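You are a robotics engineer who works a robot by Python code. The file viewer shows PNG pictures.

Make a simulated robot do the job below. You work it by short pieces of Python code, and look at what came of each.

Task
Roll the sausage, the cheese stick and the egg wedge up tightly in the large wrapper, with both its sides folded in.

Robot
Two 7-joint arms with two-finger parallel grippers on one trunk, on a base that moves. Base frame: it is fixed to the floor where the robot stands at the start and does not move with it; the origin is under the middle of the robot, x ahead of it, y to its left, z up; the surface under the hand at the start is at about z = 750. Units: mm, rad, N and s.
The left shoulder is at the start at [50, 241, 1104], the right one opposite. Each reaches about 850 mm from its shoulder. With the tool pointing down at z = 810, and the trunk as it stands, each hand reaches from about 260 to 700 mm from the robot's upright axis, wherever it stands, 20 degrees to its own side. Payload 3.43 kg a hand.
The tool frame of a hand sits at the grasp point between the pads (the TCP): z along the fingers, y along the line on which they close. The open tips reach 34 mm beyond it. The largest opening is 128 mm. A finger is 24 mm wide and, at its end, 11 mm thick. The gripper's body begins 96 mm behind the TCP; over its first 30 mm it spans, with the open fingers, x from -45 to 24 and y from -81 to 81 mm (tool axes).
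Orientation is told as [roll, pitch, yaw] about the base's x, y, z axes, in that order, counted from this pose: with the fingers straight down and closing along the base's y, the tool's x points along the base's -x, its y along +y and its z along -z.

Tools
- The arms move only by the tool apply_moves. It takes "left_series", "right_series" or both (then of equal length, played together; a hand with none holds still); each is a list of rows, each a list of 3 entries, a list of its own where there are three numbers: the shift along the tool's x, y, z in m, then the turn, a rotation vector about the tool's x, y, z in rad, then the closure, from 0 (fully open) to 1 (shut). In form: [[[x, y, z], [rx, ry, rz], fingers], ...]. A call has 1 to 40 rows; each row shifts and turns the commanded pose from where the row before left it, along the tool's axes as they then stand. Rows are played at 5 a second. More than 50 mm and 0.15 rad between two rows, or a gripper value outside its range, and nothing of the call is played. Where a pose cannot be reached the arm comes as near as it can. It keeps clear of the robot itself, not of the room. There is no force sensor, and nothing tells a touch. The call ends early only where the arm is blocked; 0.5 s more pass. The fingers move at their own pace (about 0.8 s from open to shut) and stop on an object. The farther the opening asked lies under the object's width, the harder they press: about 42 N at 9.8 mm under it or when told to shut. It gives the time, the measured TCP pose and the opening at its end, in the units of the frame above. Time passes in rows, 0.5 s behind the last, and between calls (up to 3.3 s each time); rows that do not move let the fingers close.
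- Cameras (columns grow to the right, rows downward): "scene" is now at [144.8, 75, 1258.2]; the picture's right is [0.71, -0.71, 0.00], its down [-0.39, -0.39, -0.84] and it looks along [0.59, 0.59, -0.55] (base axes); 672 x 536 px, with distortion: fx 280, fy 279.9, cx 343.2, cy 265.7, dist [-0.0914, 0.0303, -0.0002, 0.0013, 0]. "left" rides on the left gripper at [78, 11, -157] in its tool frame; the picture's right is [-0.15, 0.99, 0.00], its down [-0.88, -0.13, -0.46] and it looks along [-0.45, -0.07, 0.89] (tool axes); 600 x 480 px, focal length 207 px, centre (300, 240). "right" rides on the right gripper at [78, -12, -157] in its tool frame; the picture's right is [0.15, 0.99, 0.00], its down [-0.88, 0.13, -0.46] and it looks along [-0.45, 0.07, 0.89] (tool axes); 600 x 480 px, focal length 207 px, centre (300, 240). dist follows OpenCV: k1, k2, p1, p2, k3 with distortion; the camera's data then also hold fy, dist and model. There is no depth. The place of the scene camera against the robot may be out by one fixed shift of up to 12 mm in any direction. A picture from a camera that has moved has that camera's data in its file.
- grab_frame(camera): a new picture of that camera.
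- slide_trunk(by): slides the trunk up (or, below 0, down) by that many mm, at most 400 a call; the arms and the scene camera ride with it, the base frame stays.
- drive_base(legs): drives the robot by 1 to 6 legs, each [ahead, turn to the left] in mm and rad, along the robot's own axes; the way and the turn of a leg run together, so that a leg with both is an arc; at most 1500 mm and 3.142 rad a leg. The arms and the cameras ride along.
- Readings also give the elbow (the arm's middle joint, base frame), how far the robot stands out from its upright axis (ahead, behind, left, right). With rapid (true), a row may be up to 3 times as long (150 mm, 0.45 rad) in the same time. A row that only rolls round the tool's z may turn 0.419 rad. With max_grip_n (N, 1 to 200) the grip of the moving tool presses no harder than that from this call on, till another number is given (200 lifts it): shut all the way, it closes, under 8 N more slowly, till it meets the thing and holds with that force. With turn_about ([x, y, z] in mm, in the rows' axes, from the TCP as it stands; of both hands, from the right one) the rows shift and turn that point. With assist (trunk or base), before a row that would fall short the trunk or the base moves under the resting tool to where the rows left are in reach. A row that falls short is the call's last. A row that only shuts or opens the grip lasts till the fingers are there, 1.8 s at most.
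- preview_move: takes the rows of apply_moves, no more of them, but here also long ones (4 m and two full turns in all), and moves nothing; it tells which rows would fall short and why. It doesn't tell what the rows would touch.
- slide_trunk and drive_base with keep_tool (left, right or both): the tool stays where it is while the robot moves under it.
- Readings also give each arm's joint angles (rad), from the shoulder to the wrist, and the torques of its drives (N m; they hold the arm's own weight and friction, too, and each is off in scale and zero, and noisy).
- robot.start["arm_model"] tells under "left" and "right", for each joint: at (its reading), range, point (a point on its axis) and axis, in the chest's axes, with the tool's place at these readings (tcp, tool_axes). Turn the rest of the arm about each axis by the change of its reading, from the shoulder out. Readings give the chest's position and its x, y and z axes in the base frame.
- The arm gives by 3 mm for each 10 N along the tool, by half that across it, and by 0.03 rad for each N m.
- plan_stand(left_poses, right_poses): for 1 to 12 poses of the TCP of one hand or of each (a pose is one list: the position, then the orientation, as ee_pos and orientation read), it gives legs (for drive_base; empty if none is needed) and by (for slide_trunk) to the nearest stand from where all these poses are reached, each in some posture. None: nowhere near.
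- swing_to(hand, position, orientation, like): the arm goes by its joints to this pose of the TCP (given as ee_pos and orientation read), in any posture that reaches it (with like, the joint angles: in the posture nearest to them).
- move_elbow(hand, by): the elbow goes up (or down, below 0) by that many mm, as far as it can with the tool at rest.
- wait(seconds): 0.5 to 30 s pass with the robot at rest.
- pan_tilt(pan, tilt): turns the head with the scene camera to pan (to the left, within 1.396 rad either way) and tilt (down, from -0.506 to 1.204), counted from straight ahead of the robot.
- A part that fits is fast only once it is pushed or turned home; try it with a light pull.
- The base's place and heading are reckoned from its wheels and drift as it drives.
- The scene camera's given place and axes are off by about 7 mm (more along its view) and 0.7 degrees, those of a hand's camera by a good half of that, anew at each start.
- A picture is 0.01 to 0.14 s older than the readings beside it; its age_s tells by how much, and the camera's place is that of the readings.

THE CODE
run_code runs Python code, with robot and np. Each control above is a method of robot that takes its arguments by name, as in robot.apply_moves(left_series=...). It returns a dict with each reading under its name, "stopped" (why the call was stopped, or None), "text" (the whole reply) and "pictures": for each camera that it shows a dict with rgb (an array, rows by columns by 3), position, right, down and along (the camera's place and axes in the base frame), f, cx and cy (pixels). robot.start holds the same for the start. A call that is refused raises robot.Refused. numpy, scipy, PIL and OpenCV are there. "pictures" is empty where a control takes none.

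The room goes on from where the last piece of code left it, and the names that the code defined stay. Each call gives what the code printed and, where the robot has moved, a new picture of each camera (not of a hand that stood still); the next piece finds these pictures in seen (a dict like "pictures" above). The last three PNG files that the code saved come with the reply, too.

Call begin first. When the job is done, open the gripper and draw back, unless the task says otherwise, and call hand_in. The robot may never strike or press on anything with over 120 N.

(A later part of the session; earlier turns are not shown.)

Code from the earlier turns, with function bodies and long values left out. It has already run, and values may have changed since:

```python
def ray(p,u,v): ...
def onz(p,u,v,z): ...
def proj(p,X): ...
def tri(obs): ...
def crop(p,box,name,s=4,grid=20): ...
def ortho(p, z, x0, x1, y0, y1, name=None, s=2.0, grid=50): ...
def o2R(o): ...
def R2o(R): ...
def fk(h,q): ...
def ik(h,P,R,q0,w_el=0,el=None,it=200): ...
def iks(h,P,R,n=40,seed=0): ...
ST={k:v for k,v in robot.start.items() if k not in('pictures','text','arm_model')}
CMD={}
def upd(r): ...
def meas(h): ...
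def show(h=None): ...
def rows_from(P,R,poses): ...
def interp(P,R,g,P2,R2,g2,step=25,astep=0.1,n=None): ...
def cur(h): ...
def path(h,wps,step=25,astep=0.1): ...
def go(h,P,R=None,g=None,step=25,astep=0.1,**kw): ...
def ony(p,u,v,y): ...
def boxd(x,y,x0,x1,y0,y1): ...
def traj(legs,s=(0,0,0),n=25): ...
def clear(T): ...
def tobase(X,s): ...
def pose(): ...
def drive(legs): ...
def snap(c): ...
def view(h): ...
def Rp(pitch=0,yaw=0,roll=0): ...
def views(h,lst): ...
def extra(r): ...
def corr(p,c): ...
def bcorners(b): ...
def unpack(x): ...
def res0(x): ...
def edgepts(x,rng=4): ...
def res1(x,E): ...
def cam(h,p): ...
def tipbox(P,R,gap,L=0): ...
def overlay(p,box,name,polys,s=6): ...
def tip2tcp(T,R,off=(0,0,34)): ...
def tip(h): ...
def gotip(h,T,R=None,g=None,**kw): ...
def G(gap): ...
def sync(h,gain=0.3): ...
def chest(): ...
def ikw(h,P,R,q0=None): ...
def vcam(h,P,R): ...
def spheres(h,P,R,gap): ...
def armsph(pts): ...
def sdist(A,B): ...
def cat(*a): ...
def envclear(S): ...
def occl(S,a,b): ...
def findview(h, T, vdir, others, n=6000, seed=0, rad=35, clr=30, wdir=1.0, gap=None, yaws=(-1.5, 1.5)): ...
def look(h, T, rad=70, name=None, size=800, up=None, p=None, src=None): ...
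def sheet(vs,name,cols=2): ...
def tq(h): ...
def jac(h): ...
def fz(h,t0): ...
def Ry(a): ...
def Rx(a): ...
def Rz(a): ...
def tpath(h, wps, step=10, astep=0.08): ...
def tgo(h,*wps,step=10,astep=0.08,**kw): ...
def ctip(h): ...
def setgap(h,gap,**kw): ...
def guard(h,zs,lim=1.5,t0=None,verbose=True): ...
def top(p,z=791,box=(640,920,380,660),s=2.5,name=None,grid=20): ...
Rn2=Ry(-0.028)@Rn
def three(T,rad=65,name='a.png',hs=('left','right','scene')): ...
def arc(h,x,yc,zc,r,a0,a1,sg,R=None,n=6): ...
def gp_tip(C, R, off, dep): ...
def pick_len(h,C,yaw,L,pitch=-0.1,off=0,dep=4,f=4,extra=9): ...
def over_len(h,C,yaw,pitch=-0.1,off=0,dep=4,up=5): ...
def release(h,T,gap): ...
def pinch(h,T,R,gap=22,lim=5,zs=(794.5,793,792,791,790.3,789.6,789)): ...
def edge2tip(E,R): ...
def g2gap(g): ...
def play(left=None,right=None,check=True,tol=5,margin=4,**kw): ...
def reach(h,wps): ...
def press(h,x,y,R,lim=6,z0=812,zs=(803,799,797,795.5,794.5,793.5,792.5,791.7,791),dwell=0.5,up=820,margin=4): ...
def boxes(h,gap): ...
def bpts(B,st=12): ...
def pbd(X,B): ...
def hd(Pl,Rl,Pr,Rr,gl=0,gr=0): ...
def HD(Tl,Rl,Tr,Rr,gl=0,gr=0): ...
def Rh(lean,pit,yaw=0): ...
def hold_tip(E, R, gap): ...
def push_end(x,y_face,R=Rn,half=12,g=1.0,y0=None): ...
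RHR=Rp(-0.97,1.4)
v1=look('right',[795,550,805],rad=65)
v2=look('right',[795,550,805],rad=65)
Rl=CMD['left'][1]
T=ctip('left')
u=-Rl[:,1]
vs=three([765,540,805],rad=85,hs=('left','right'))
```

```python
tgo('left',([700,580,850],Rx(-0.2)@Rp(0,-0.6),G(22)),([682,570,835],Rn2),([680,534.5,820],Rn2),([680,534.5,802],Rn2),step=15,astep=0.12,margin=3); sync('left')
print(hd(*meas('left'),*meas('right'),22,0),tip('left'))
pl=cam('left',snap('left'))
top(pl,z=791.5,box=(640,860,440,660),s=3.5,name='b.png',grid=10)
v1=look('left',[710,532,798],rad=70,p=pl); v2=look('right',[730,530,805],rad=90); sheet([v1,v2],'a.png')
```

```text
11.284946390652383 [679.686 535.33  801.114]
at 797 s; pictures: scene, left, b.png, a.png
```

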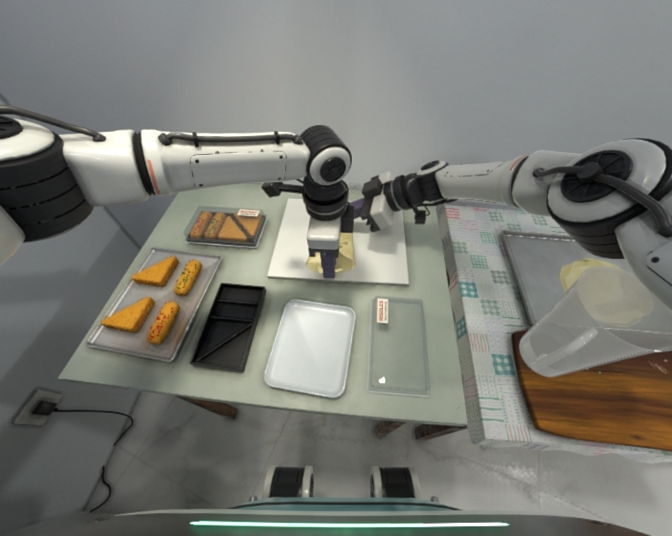

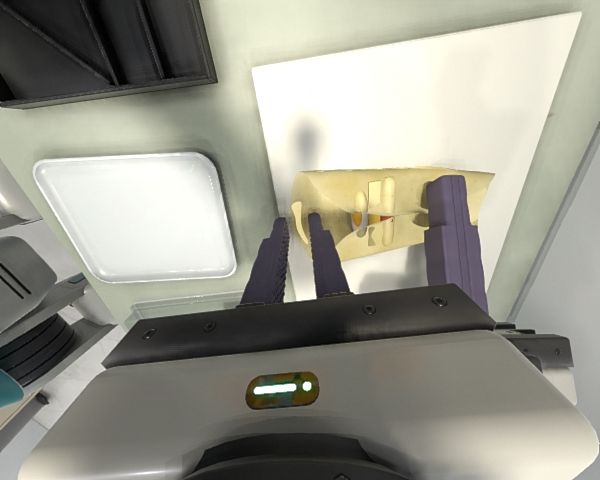

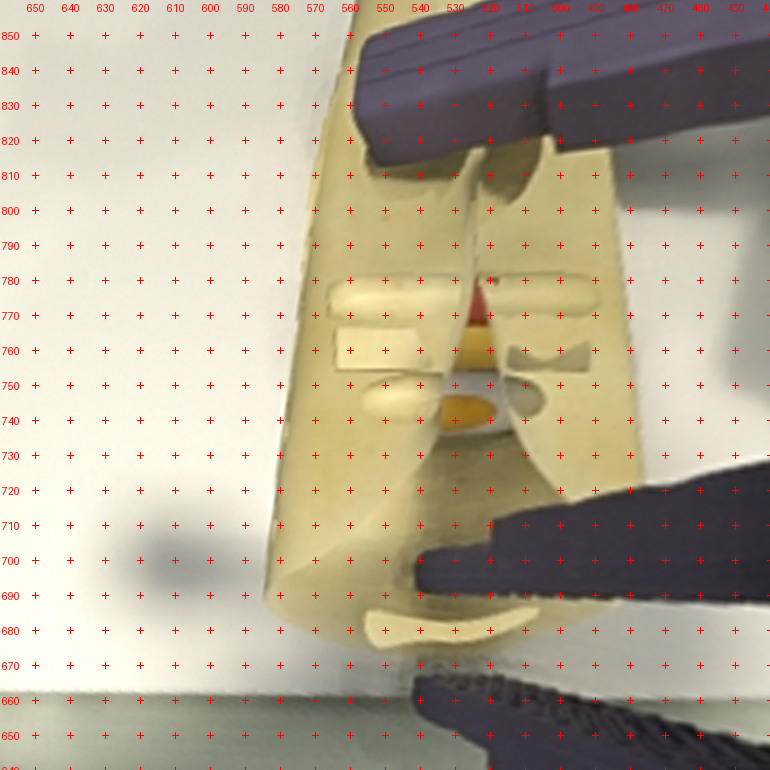

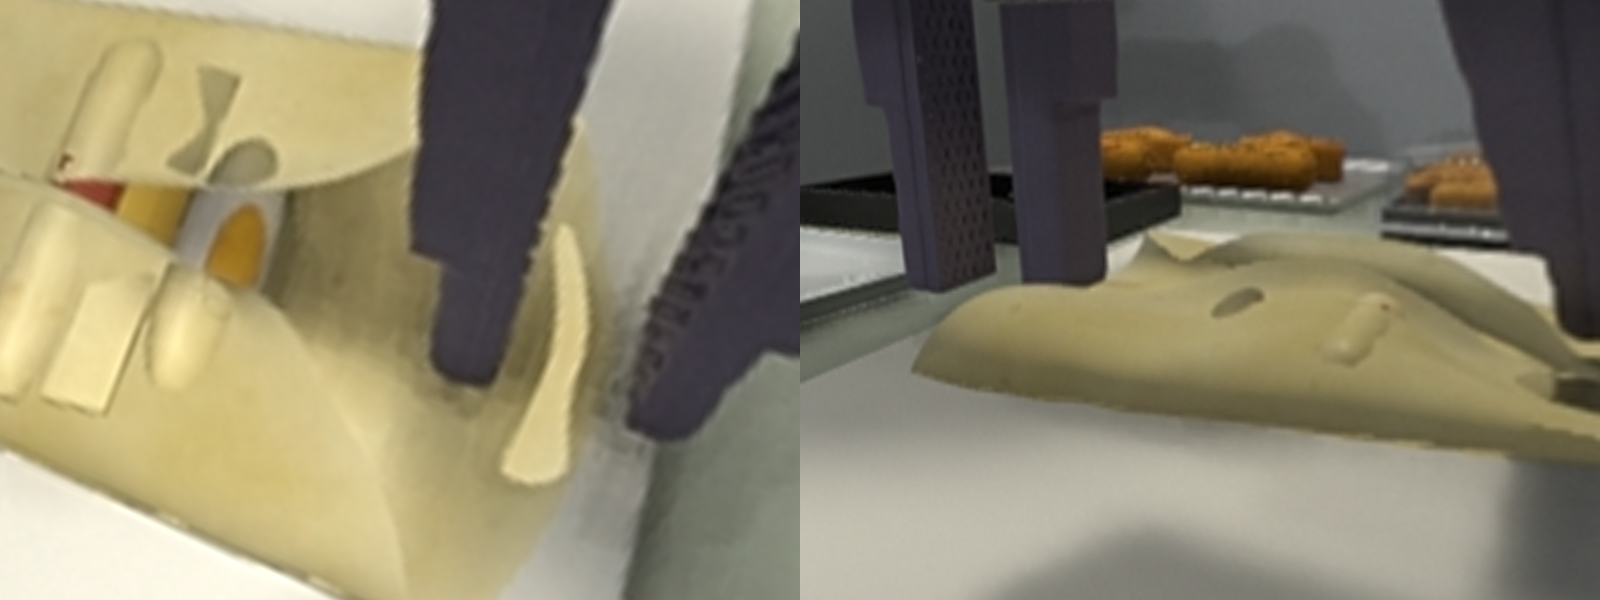

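```python
def pinch2(h,T,R,u,gap=22,lim=4.5,zs=(794.5,793,792,791,790.3,789.6,789),margin=3):
    u=np.array(u,float)
    tgo(h,([T[0],T[1],798],R),step=10,margin=margin); sync(h); t0=tq(h)
    for z in zs:
        tgo(h,([T[0],T[1],z],),check=False,tol=8,margin=margin); f=fz(h,t0)
        if f>lim: break
    print('z',z,tip(h),'f',round(f,1))
    T0=ctip(h)
    for g in (gap-5,gap-10,gap-15):
        tgo(h,(ctip(h),None,G(g)),(T0+u*(gap-g)/2,None,G(g)),step=3,check=False,tol=8,max_grip_n=10,margin=margin)
    tgo(h,(ctip(h),None,1.0),(T0+u*(gap-3)/2,None,1.0),step=3,check=False,tol=8,margin=margin); upd(robot.wait(seconds=0.5))
    print('pinch gap',ST[h+'_finger_gap'],tip(h),ST[h+'_orientation']); return ST[h+'_finger_gap']>1
pinch2('left',[680,534.5],Rn2,[1,0,0])
print(hd(*meas('left'),*meas('right')))
pl=cam('left',snap('left'))
top(pl,z=799,box=(640,860,440,660),s=3.5,name='b.png',grid=10)
v1=look('left',[710,532,798],rad=70,p=pl); v2=look('right',[730,530,805],rad=90); sheet([v1,v2],'a.png')
```

```text
Traceback (most recent call last):
  File "code135", line 13, in <module>
    pinch2('left',[680,534.5],Rn2,[1,0,0])
    ~~~~~~^^^^^^^^^^^^^^^^^^^^^^^^^^^^^^^^
  File "code135", line 5, in pinch2
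    tgo(h,([T[0],T[1],z],),check=False,tol=8,margin=margin); f=fz(h,t0)
    ~~~^^^^^^^^^^^^^^^^^^^^^^^^^^^^^^^^^^^^^^^^^^^^^^^^^^^^
  File "code30", line 14, in tgo
    def tgo(h,*wps,step=10,astep=0.08,**kw): return play(**{h:tpath(h,wps,step,astep)},**kw)
                                                    ~~~~^^^^^^^^^^^^^^^^^^^^^^^^^^^^^^^^^^^^
  File "code108", line 14, in play
    if d<margin and d<d0-0.5: raise RuntimeError('hands too near: %.1f at row %d'%(d,i))
                              ^^^^^^^^^^^^^^^^^^^^^^^^^^^^^^^^^^^^^^^^^^^^^^^^^^^^^^^^^^
RuntimeError: hands too near: 2.6 at row 0
at 800 s; pictures: scene, left
```

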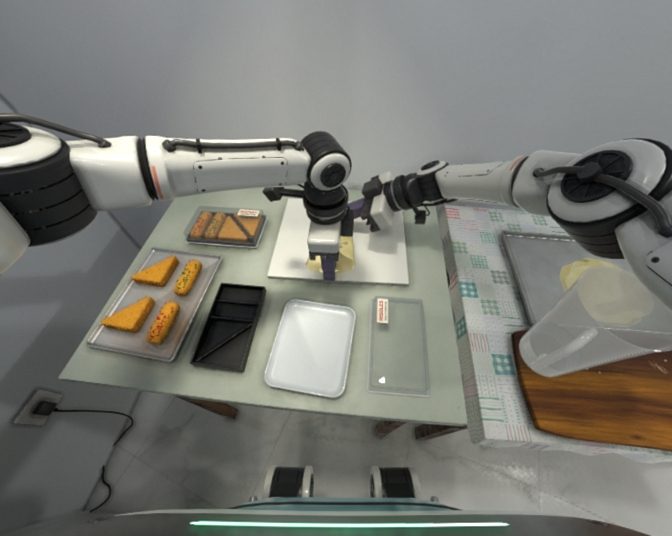

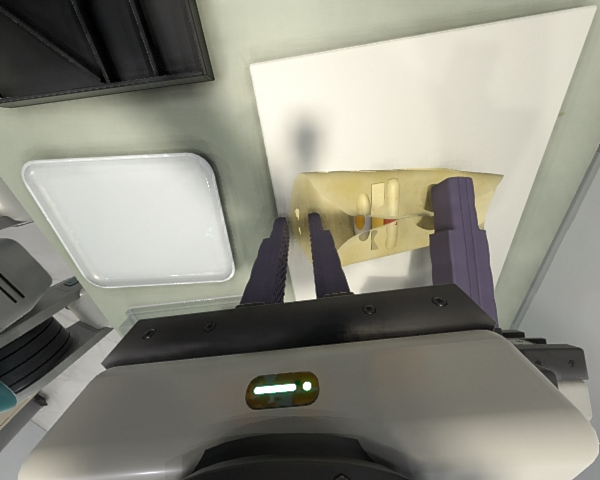

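```python
tgo('left',([680,534.5,798],),step=5)
pinch2('left',[680,538.5],Rn2,[1,0,0],margin=0)
print(hd(*meas('left'),*meas('right')))
pl=cam('left',snap('left'))
top(pl,z=799,box=(640,860,440,660),s=3.5,name='b.png',grid=10)
v1=look('left',[710,532,798],rad=70,p=pl); v2=look('right',[730,530,805],rad=90); sheet([v1,v2],'a.png')
```

```text
z 791 [680.388 539.866 792.917] f 4.7
pinch gap 2.5 [689.054 537.832 793.316] [0.031, -0.002, -1.571]
6.018308589069119
at 809 s; pictures: scene, left, b.png, a.png
```

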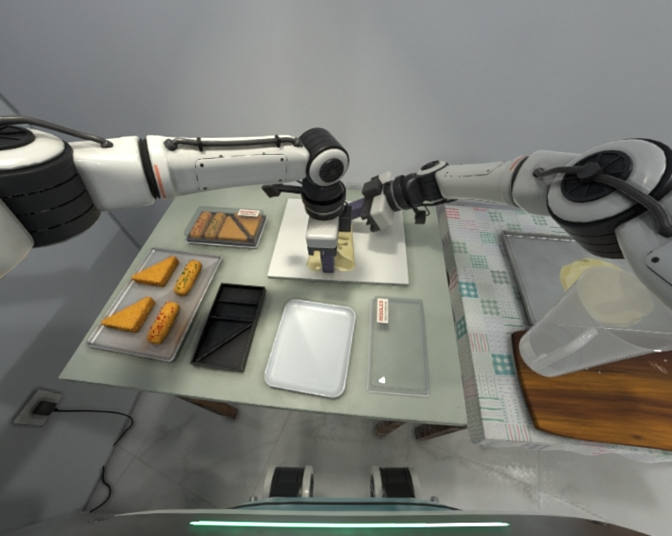

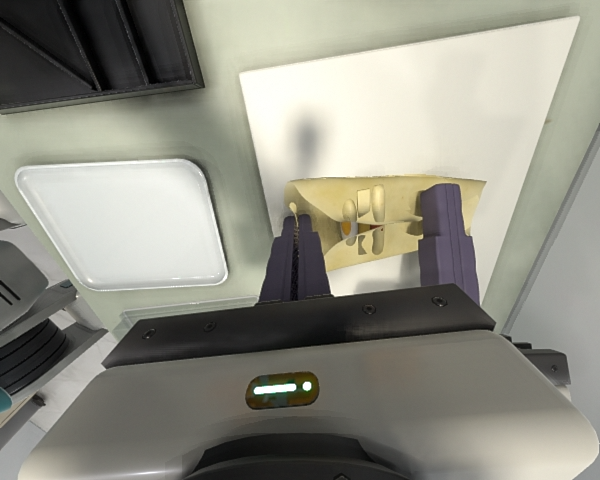

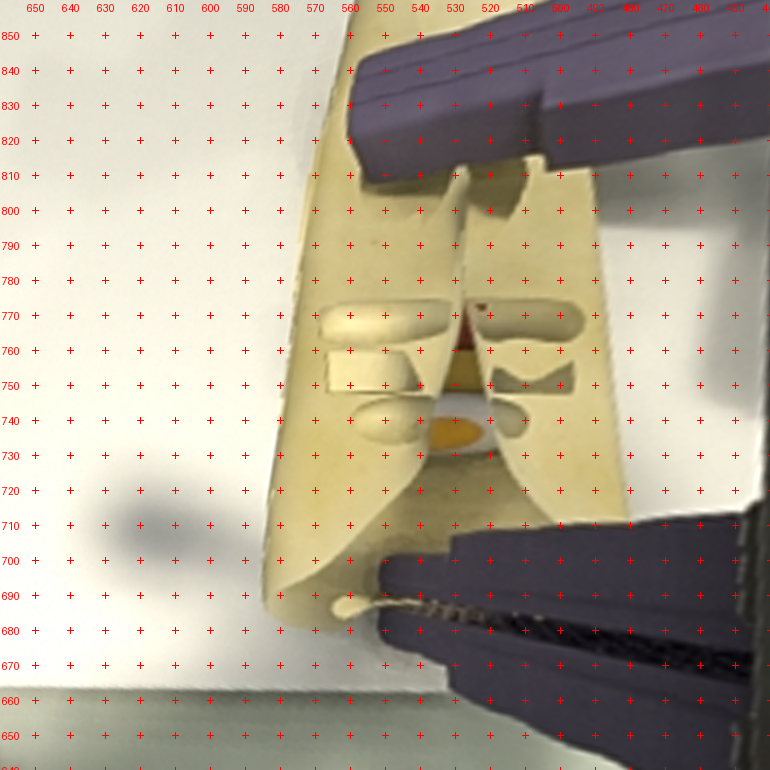

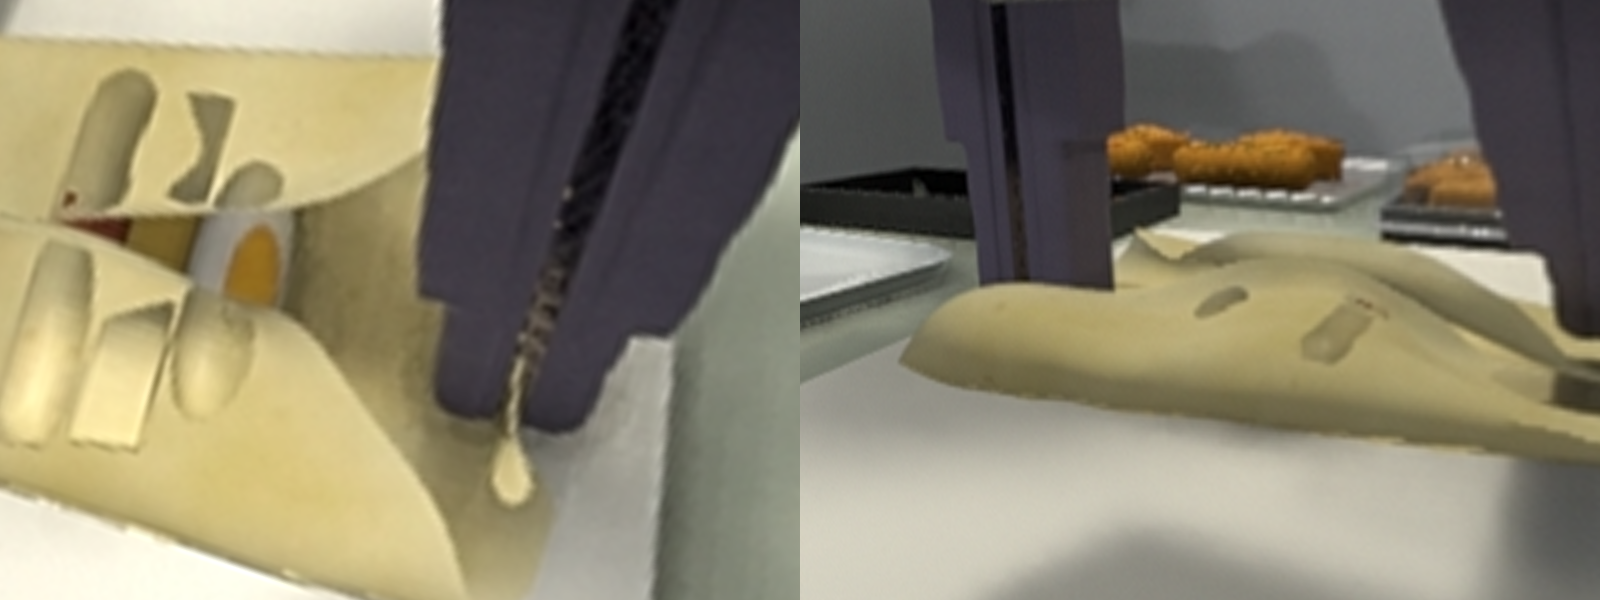

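```python
def arcx(xc,y,zc,r,a0,a1,n,R=None): return [([xc-r*np.cos(a),y,zc+r*np.sin(a)],R) for a in np.linspace(a0,a1,n)]
yn=538
tgo('left',([690.3,yn,797],),*arcx(745.5,yn,793.3,55,0.2,0.8,5),step=6,margin=0)
def two(T=[745,532,808],rad=65):
    return [look('left',T,rad),look('right',T,rad)]
sheet(two(),'a.png')
tgo('left',*arcx(745.5,yn,793.3,55,0.95,1.25,3),step=6,margin=0)
sheet(two(),'b.png'); print(tip('left'),ST['left_finger_gap'])
```

```text
[727.654 537.932 845.216] 2.5
at 814 s; pictures: scene, left, a.png, b.png
```

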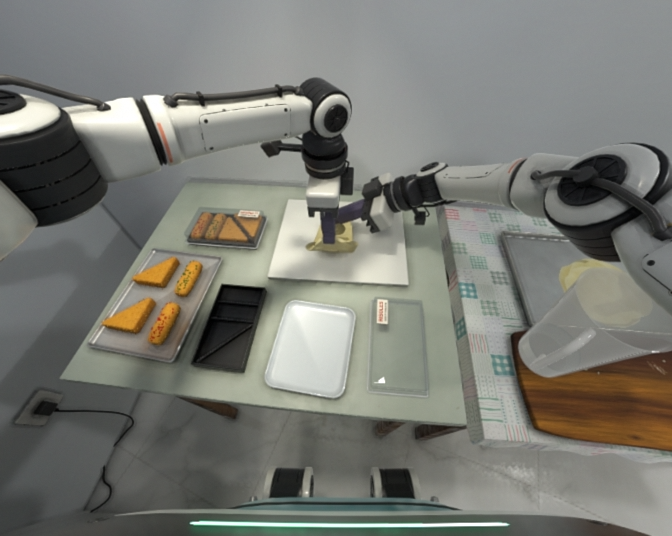

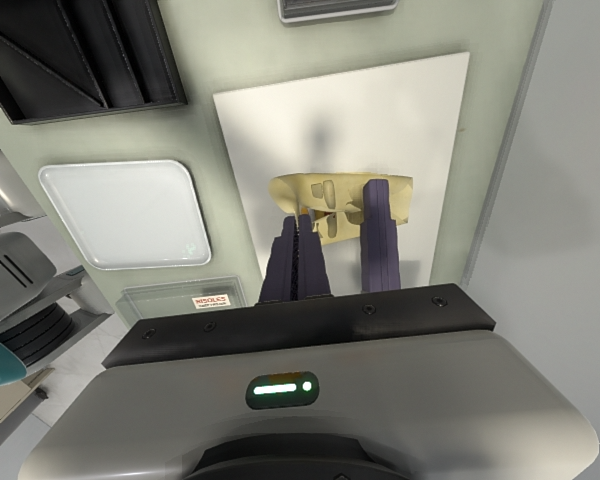

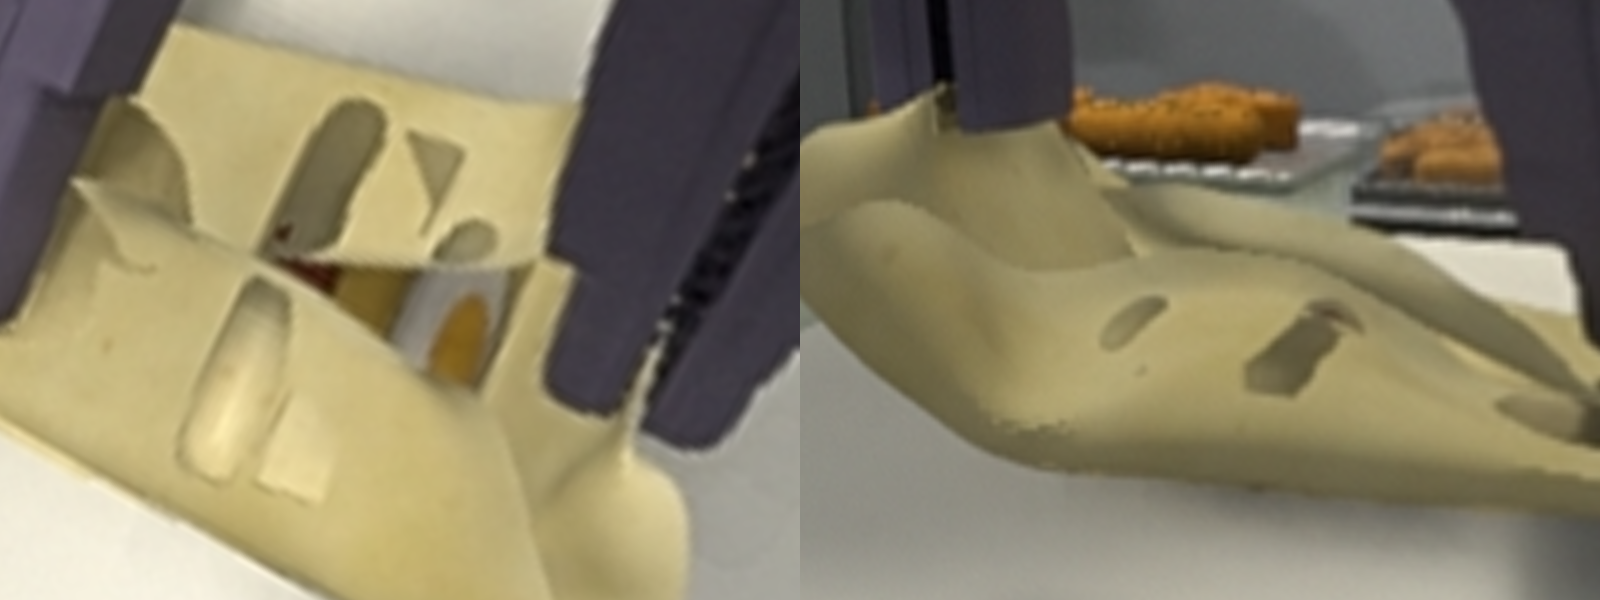

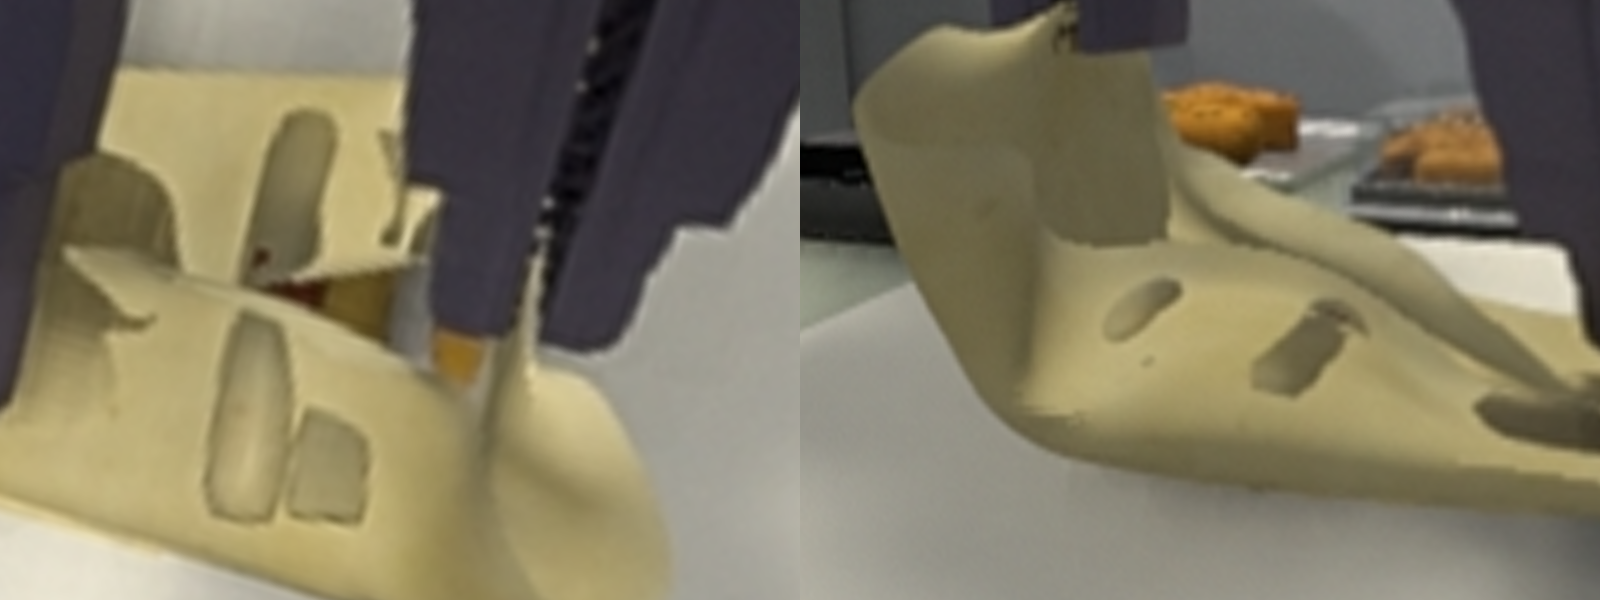

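```python
sync('right'); t0=tq('right'); T=ctip('right')
guard('right',[T[2]-1,T[2]-2,T[2]-2.8,T[2]-3.5,T[2]-4.2],lim=2.0,t0=t0); print(tip('right')+12*RHR[:,0])
v0=look('right',[745,532,808],55)
tgo('left',([726,yn,849.5],),step=2,margin=0)
v1=look('right',[745,532,808],55); l1=look('left',[745,532,808],55)
sheet([v0,v1],'a.png'); sheet([l1],'b.png'); print(tip('left'),ST['left_finger_gap'])
```

```text
guard [(805.3929956281122, 805.0, 0.5), (804.3929956281122, 803.8, 0.3), (803.5929956281122, 803.5, 1.4), (802.8929956281122, 803.4, 2.0)]
[816.638 553.088 793.537]
[724.754 537.732 849.616] 2.5
at 816 s; pictures: scene, left, a.png, b.png
```

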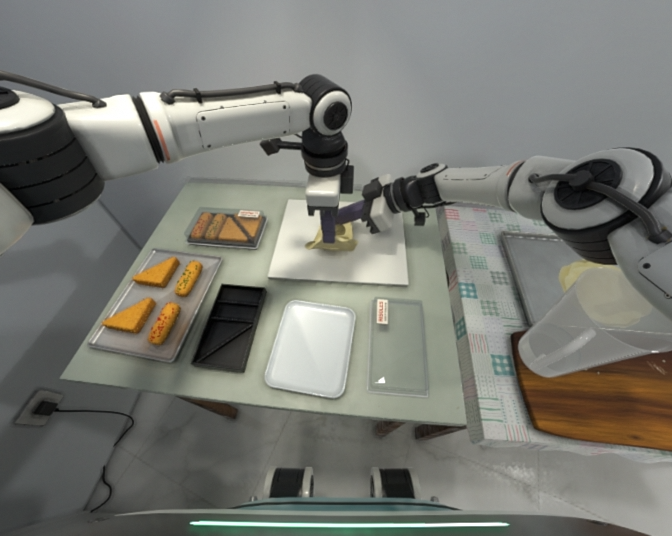

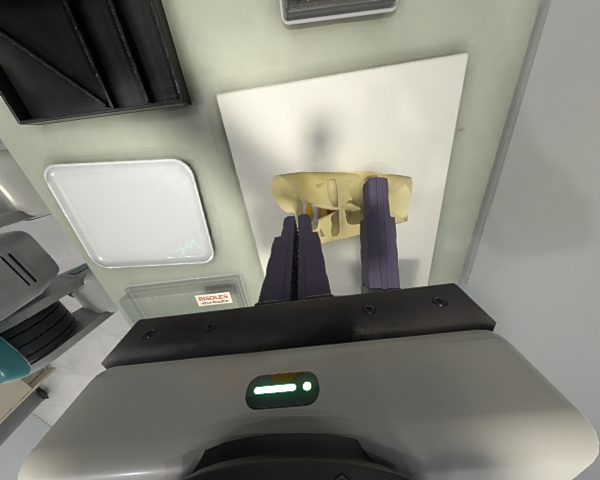

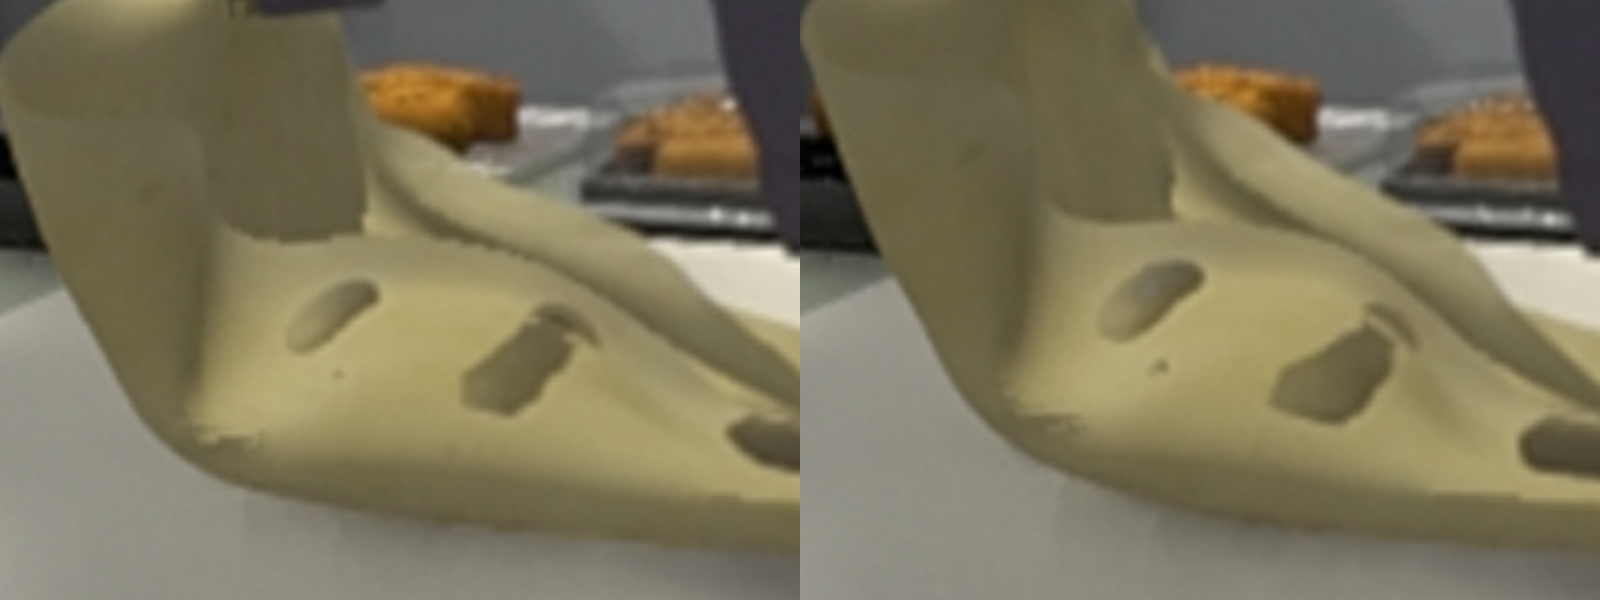

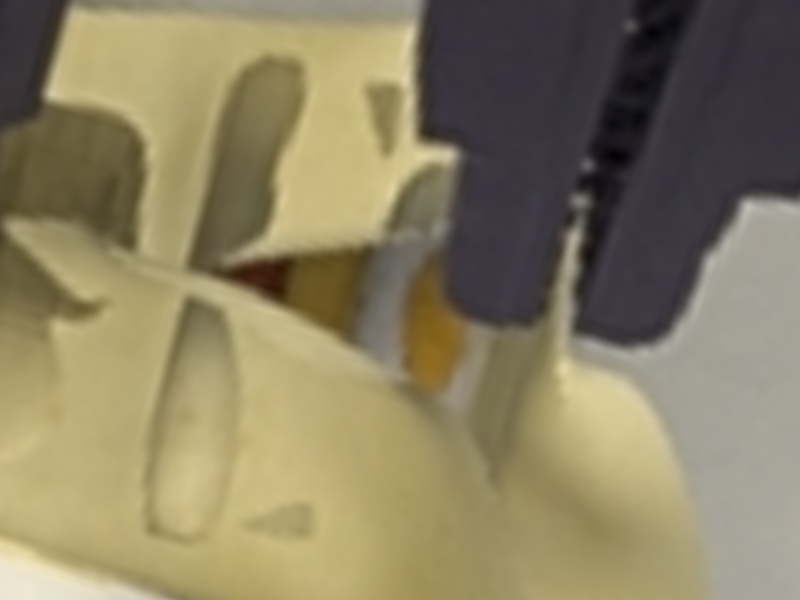

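```python
tgo('left',([718,yn,846.5],),([712,yn,844],),step=2.5,margin=0)
v1=look('right',[745,532,808],55); l1=look('left',[745,532,808],55)
tgo('left',([711.5,yn,848.5],),step=1.5,margin=0)
v2=look('right',[745,532,808],55); l2=look('left',[745,532,808],55)
sheet([v1,v2],'a.png'); sheet([l1,l2],'b.png'); print(tip('left'),ST['left_finger_gap'])
```

```text
[711.854 537.632 847.516] 2.5
at 819 s; pictures: scene, left, a.png, b.png
```

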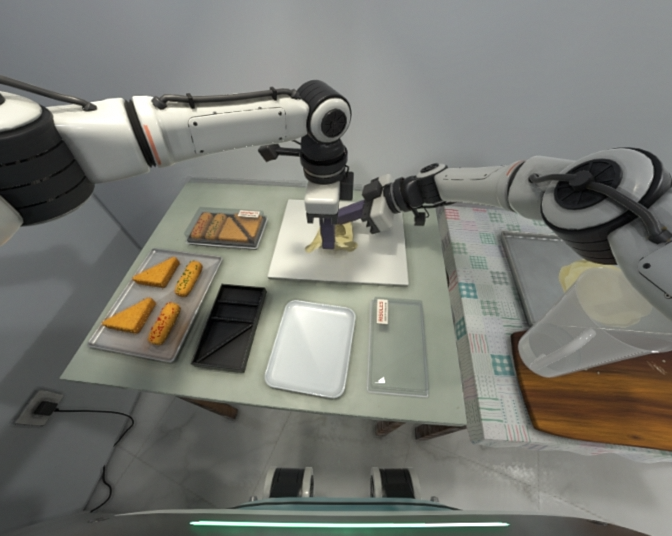

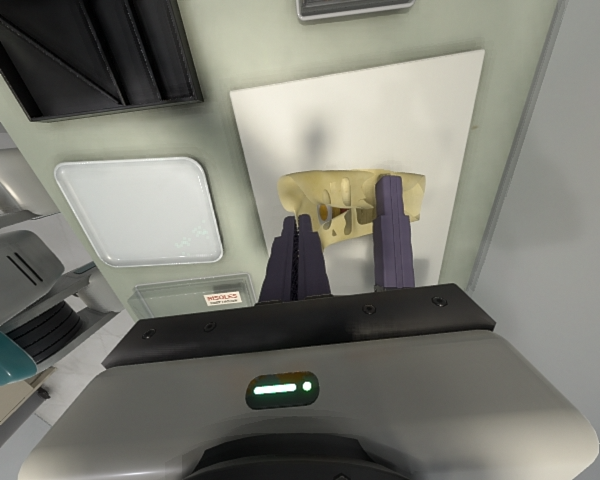

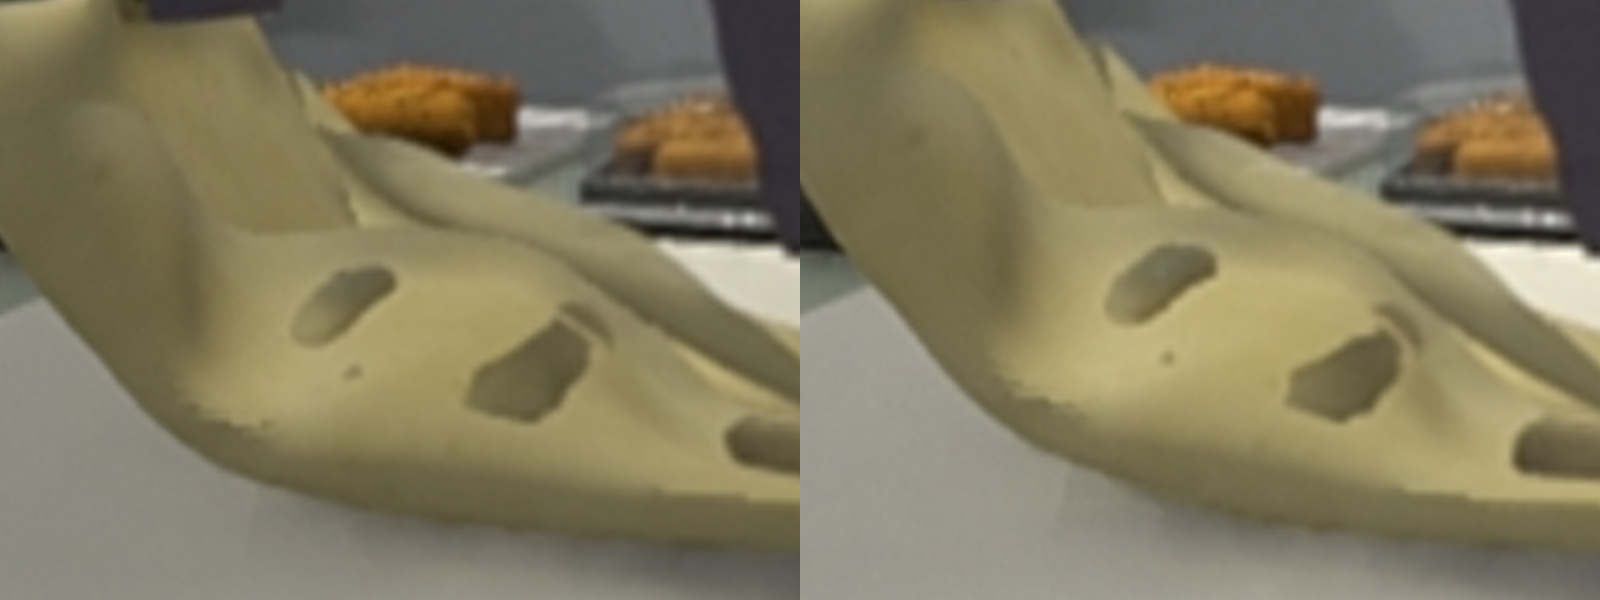

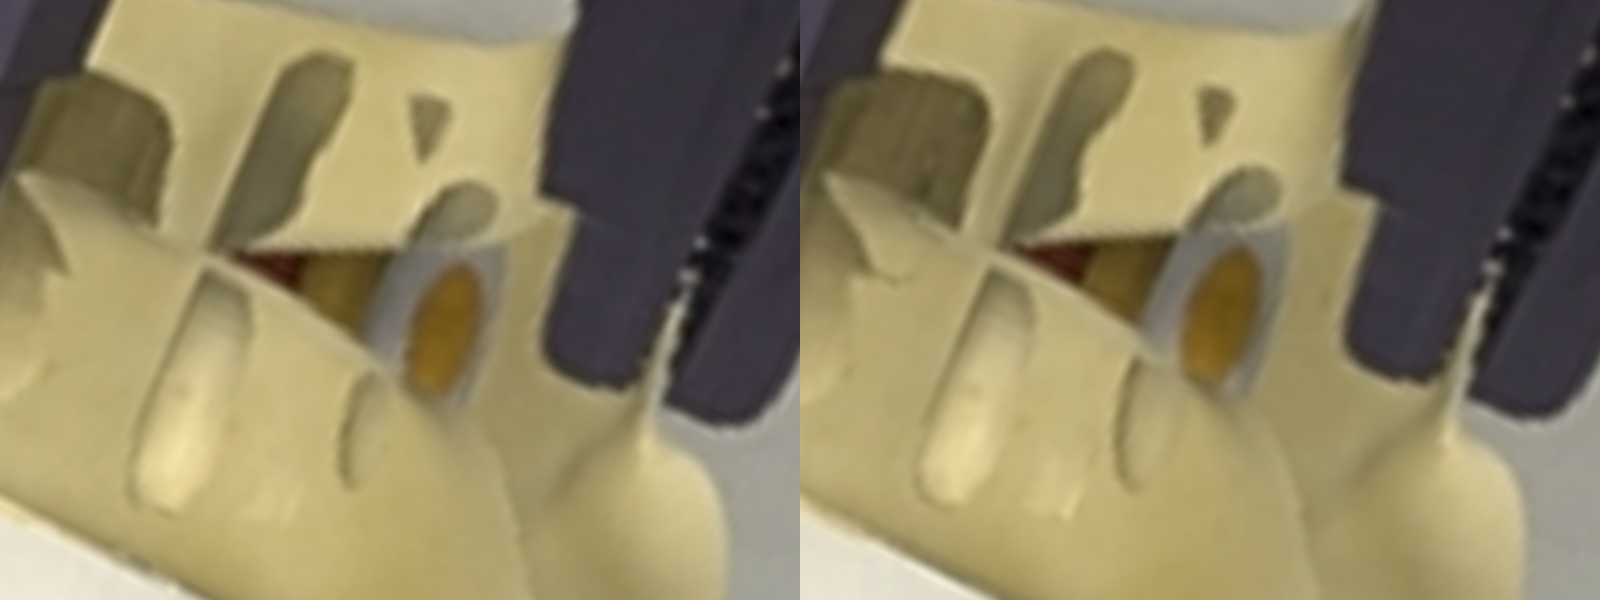

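```python
def force(h,t0):
    J=jac(h)[:,:3]; return np.round(np.linalg.lstsq(J,tq(h)-t0,rcond=None)[0],1)
tl0=tq('left')
tgo('left',([715,yn,853],),step=2,margin=0); print(force('left',tl0))
v1=look('right',[745,532,808],55); l1=look('left',[745,532,808],55)
tgo('left',([724,yn,856.5],),step=2.5,margin=0); print(force('left',tl0))
v2=look('right',[745,532,808],55); l2=look('left',[745,532,808],55)
sheet([v1,v2],'a.png'); sheet([l1,l2],'b.png'); print(tip('left'),ST['left_finger_gap'])
```

```text
[-0.1 -0.2 -0.5]
[ 0.4 -0.4  0.1]
[722.854 539.03  855.816] 2.5
at 821 s; pictures: scene, left, a.png, b.png
```

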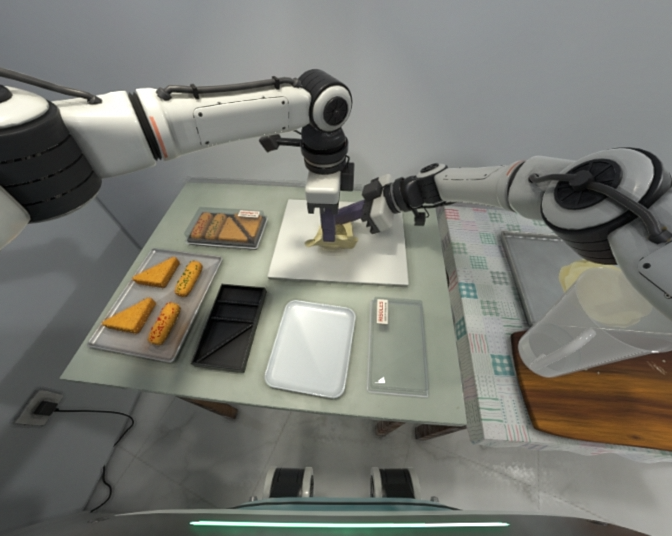

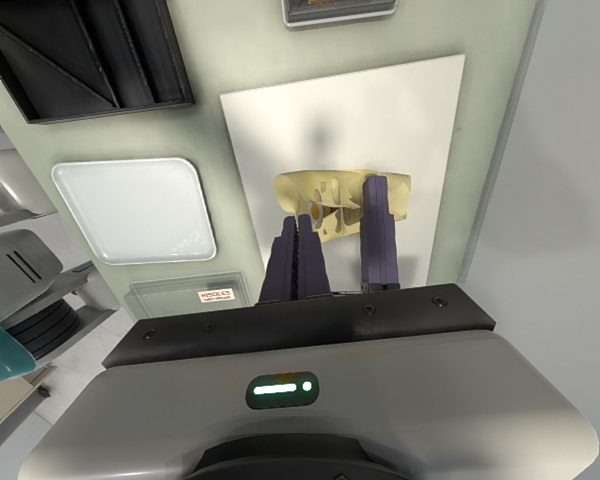

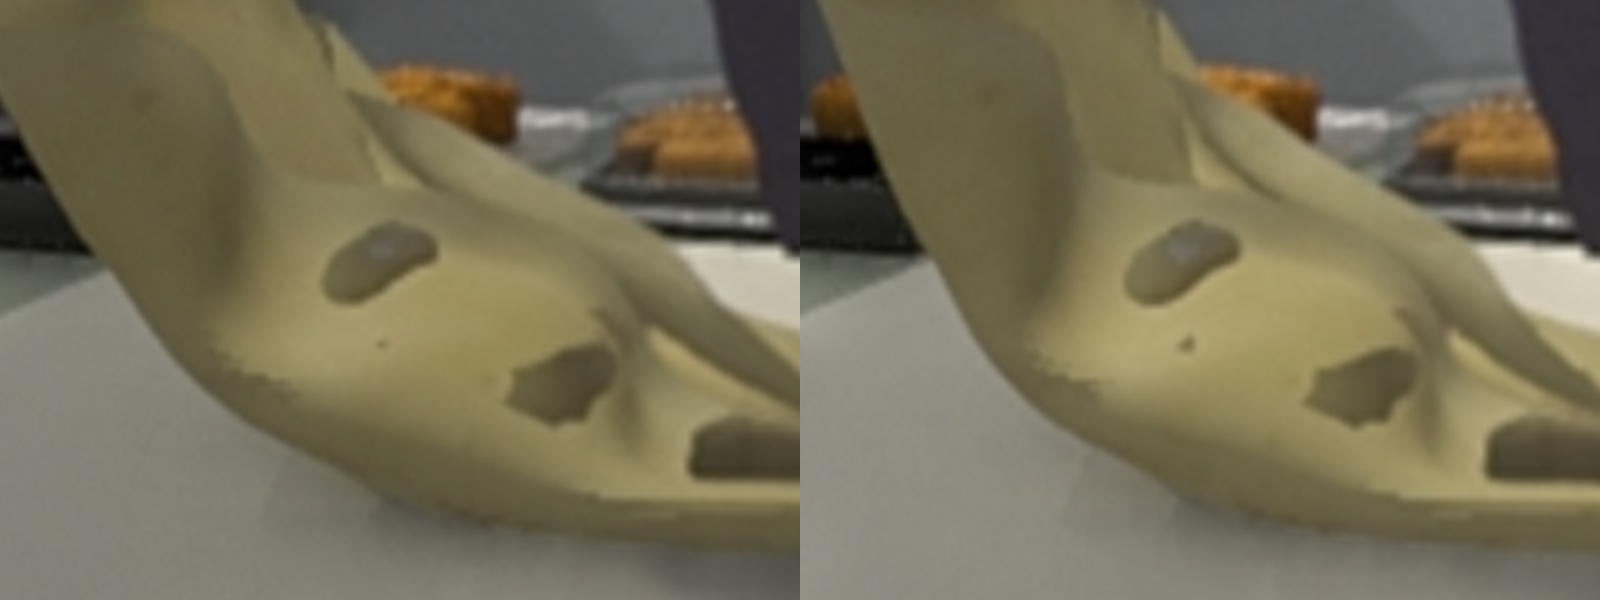

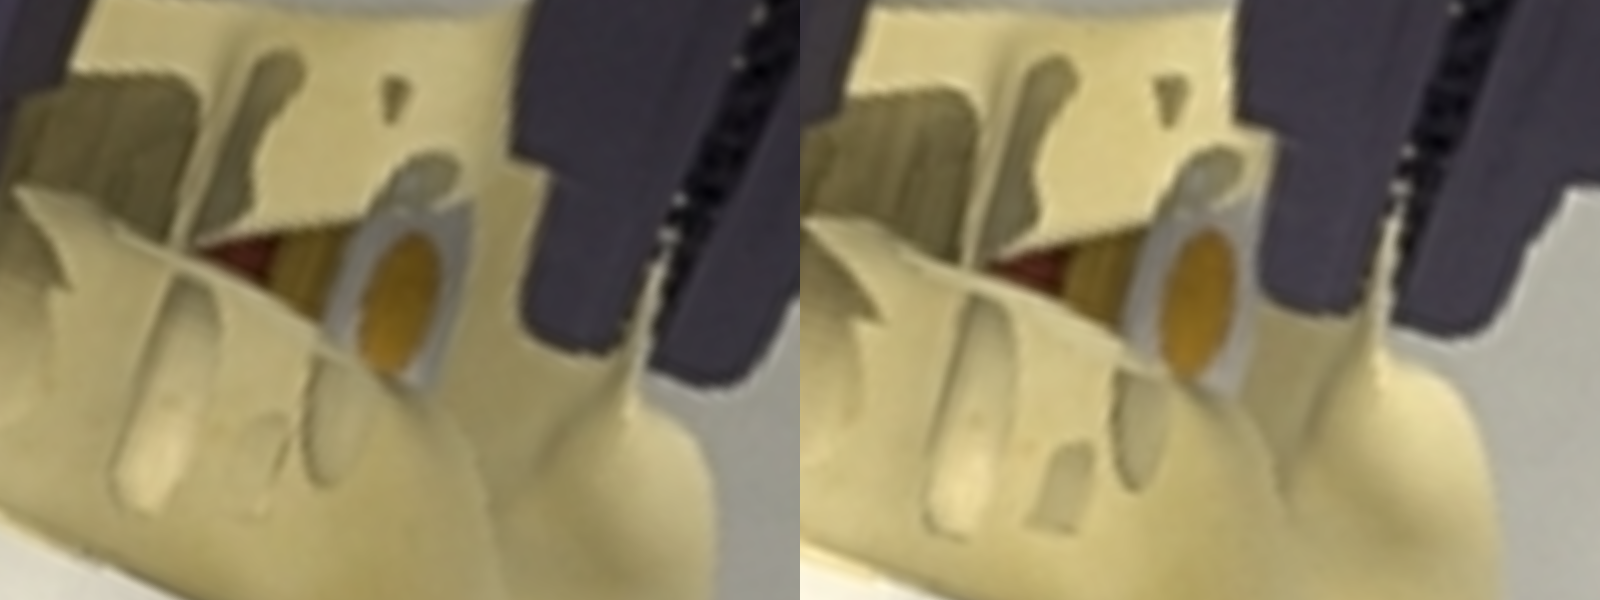

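```python
tgo('left',([718,yn,848],),([716,yn,841],),step=2.5,margin=0)
v1=look('right',[745,532,808],55); l1=look('left',[755,532,805],60)
sheet([v1,l1],'a.png')
top(l1['src'],z=806,box=(680,880,440,640),s=4,name='b.png',grid=10)
for xx in (764,770): print([HD(T,Rn2,edge2tip([xx,540,808.5],RHR),RHR) for T in ([716,yn,841],[725,yn,852],[745,yn,853],[760,yn,848])])
```

```text
[np.float64(8.9), np.float64(5.7), np.float64(0.9), np.float64(-3.0)]
[np.float64(11.1), np.float64(8.3), np.float64(1.1), np.float64(-2.9)]
at 823 s; pictures: scene, left, a.png, b.png
```

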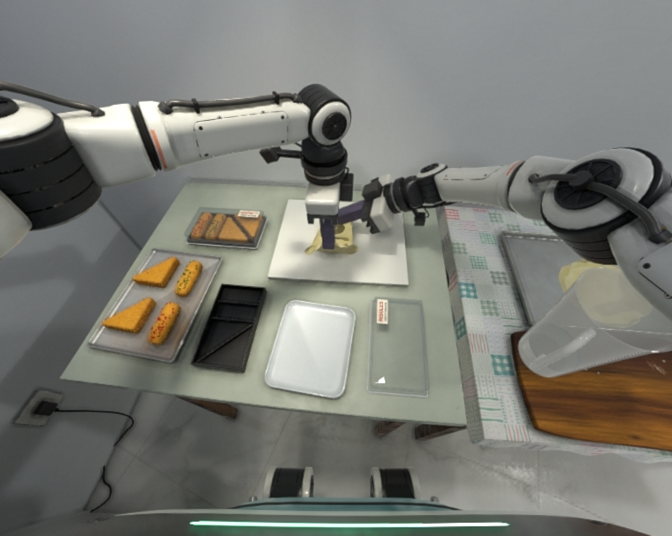

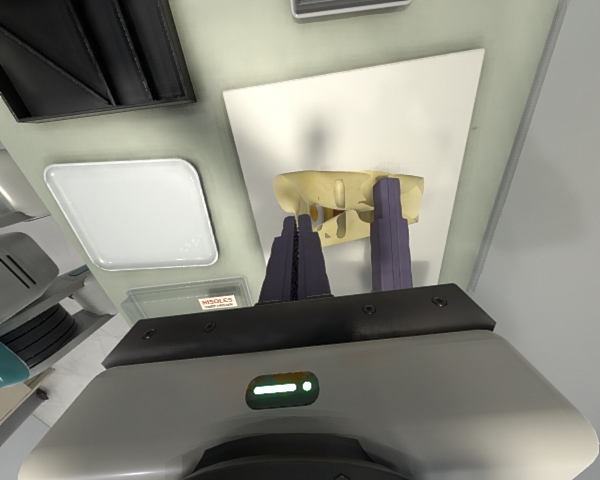

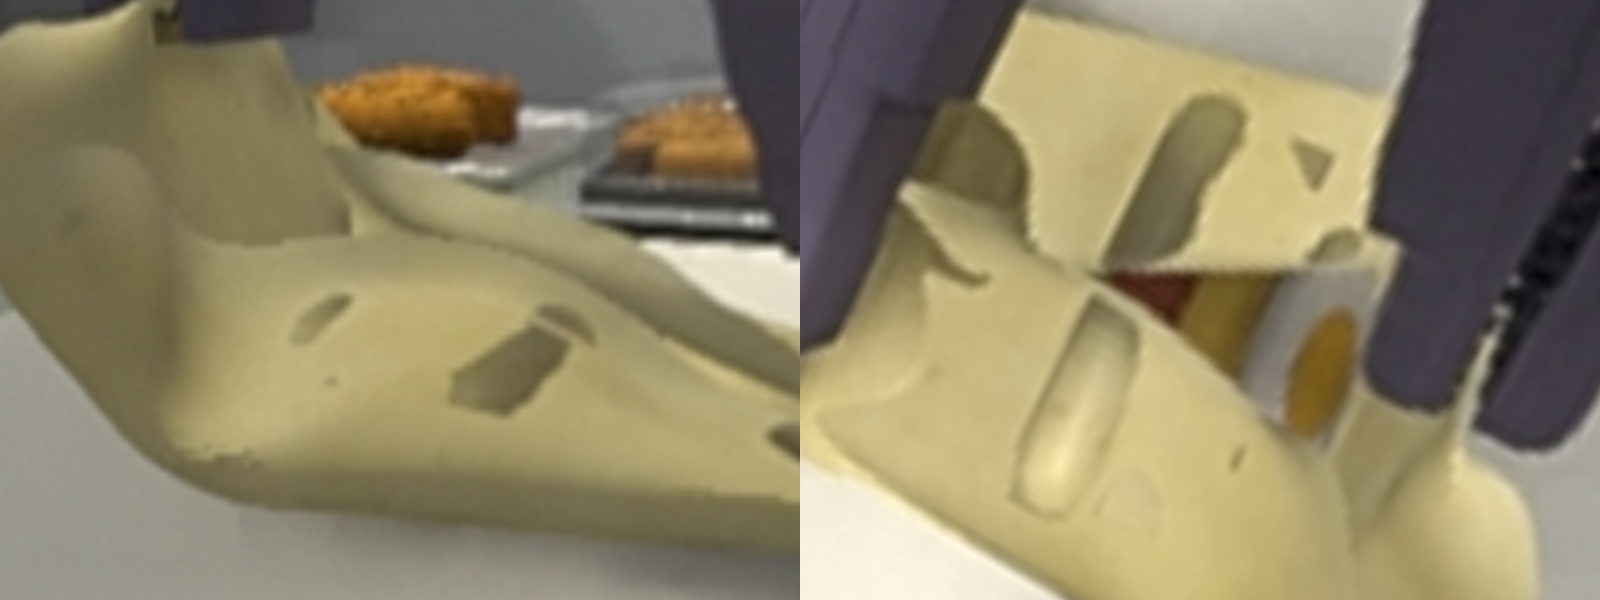

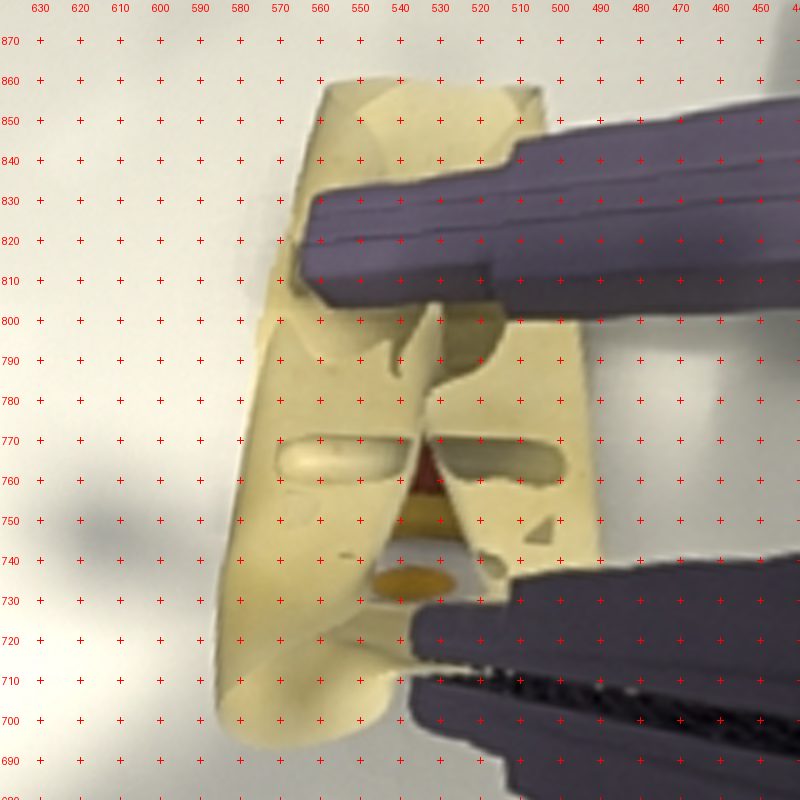

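```python
for l in (0,0.15,0.25):
    print(l,[float(HD(T,Rx(-l)@Rn2,edge2tip([761,536,808.5],RHR),RHR)) for T in ([716,yn,841],[718,yn,848],[725,yn,852],[735,yn,853],[745,yn,853])], float(HD([716,yn,841],Rx(-l)@Rn2,edge2tip([761,536,820],RHR),RHR)))
```

```text
0 [11.5, 10.3, 4.1, 3.3, 3.0] 5.7
0.15 [12.3, 10.4, 5.2, 4.9, 4.5] 8.4
0.25 [12.4, 10.5, 6.0, 6.0, 5.6] 10.3
at 823 s; pictures: none, as the robot has not moved
```

```python
E_=lambda x,y,z: (edge2tip([x,y,z],RHR),RHR)
tgo('right',E_(817,552,800),step=3)
tgo('right',E_(812,540,817),E_(785,529,818),E_(762,529,816),step=8,margin=3); sync('right')
v1=look('left',[775,532,805],75)
t0=tq('right')
guard('right',[edge2tip([0,0,z],RHR)[2] for z in (812,810.3,809.3,808.5)],lim=0.9,t0=t0); print(tip('right')+12*RHR[:,0])
v2=look('left',[775,532,805],75); v3=look('right',[755,532,808],50)
sheet([v1,v2],'a.png'); sheet([v3],'b.png')
```

```text
guard [(821.8986285600614, 822.6, 1.8)]
[762.093 530.14  812.681]
at 827 s; pictures: scene, right, a.png, b.png
```

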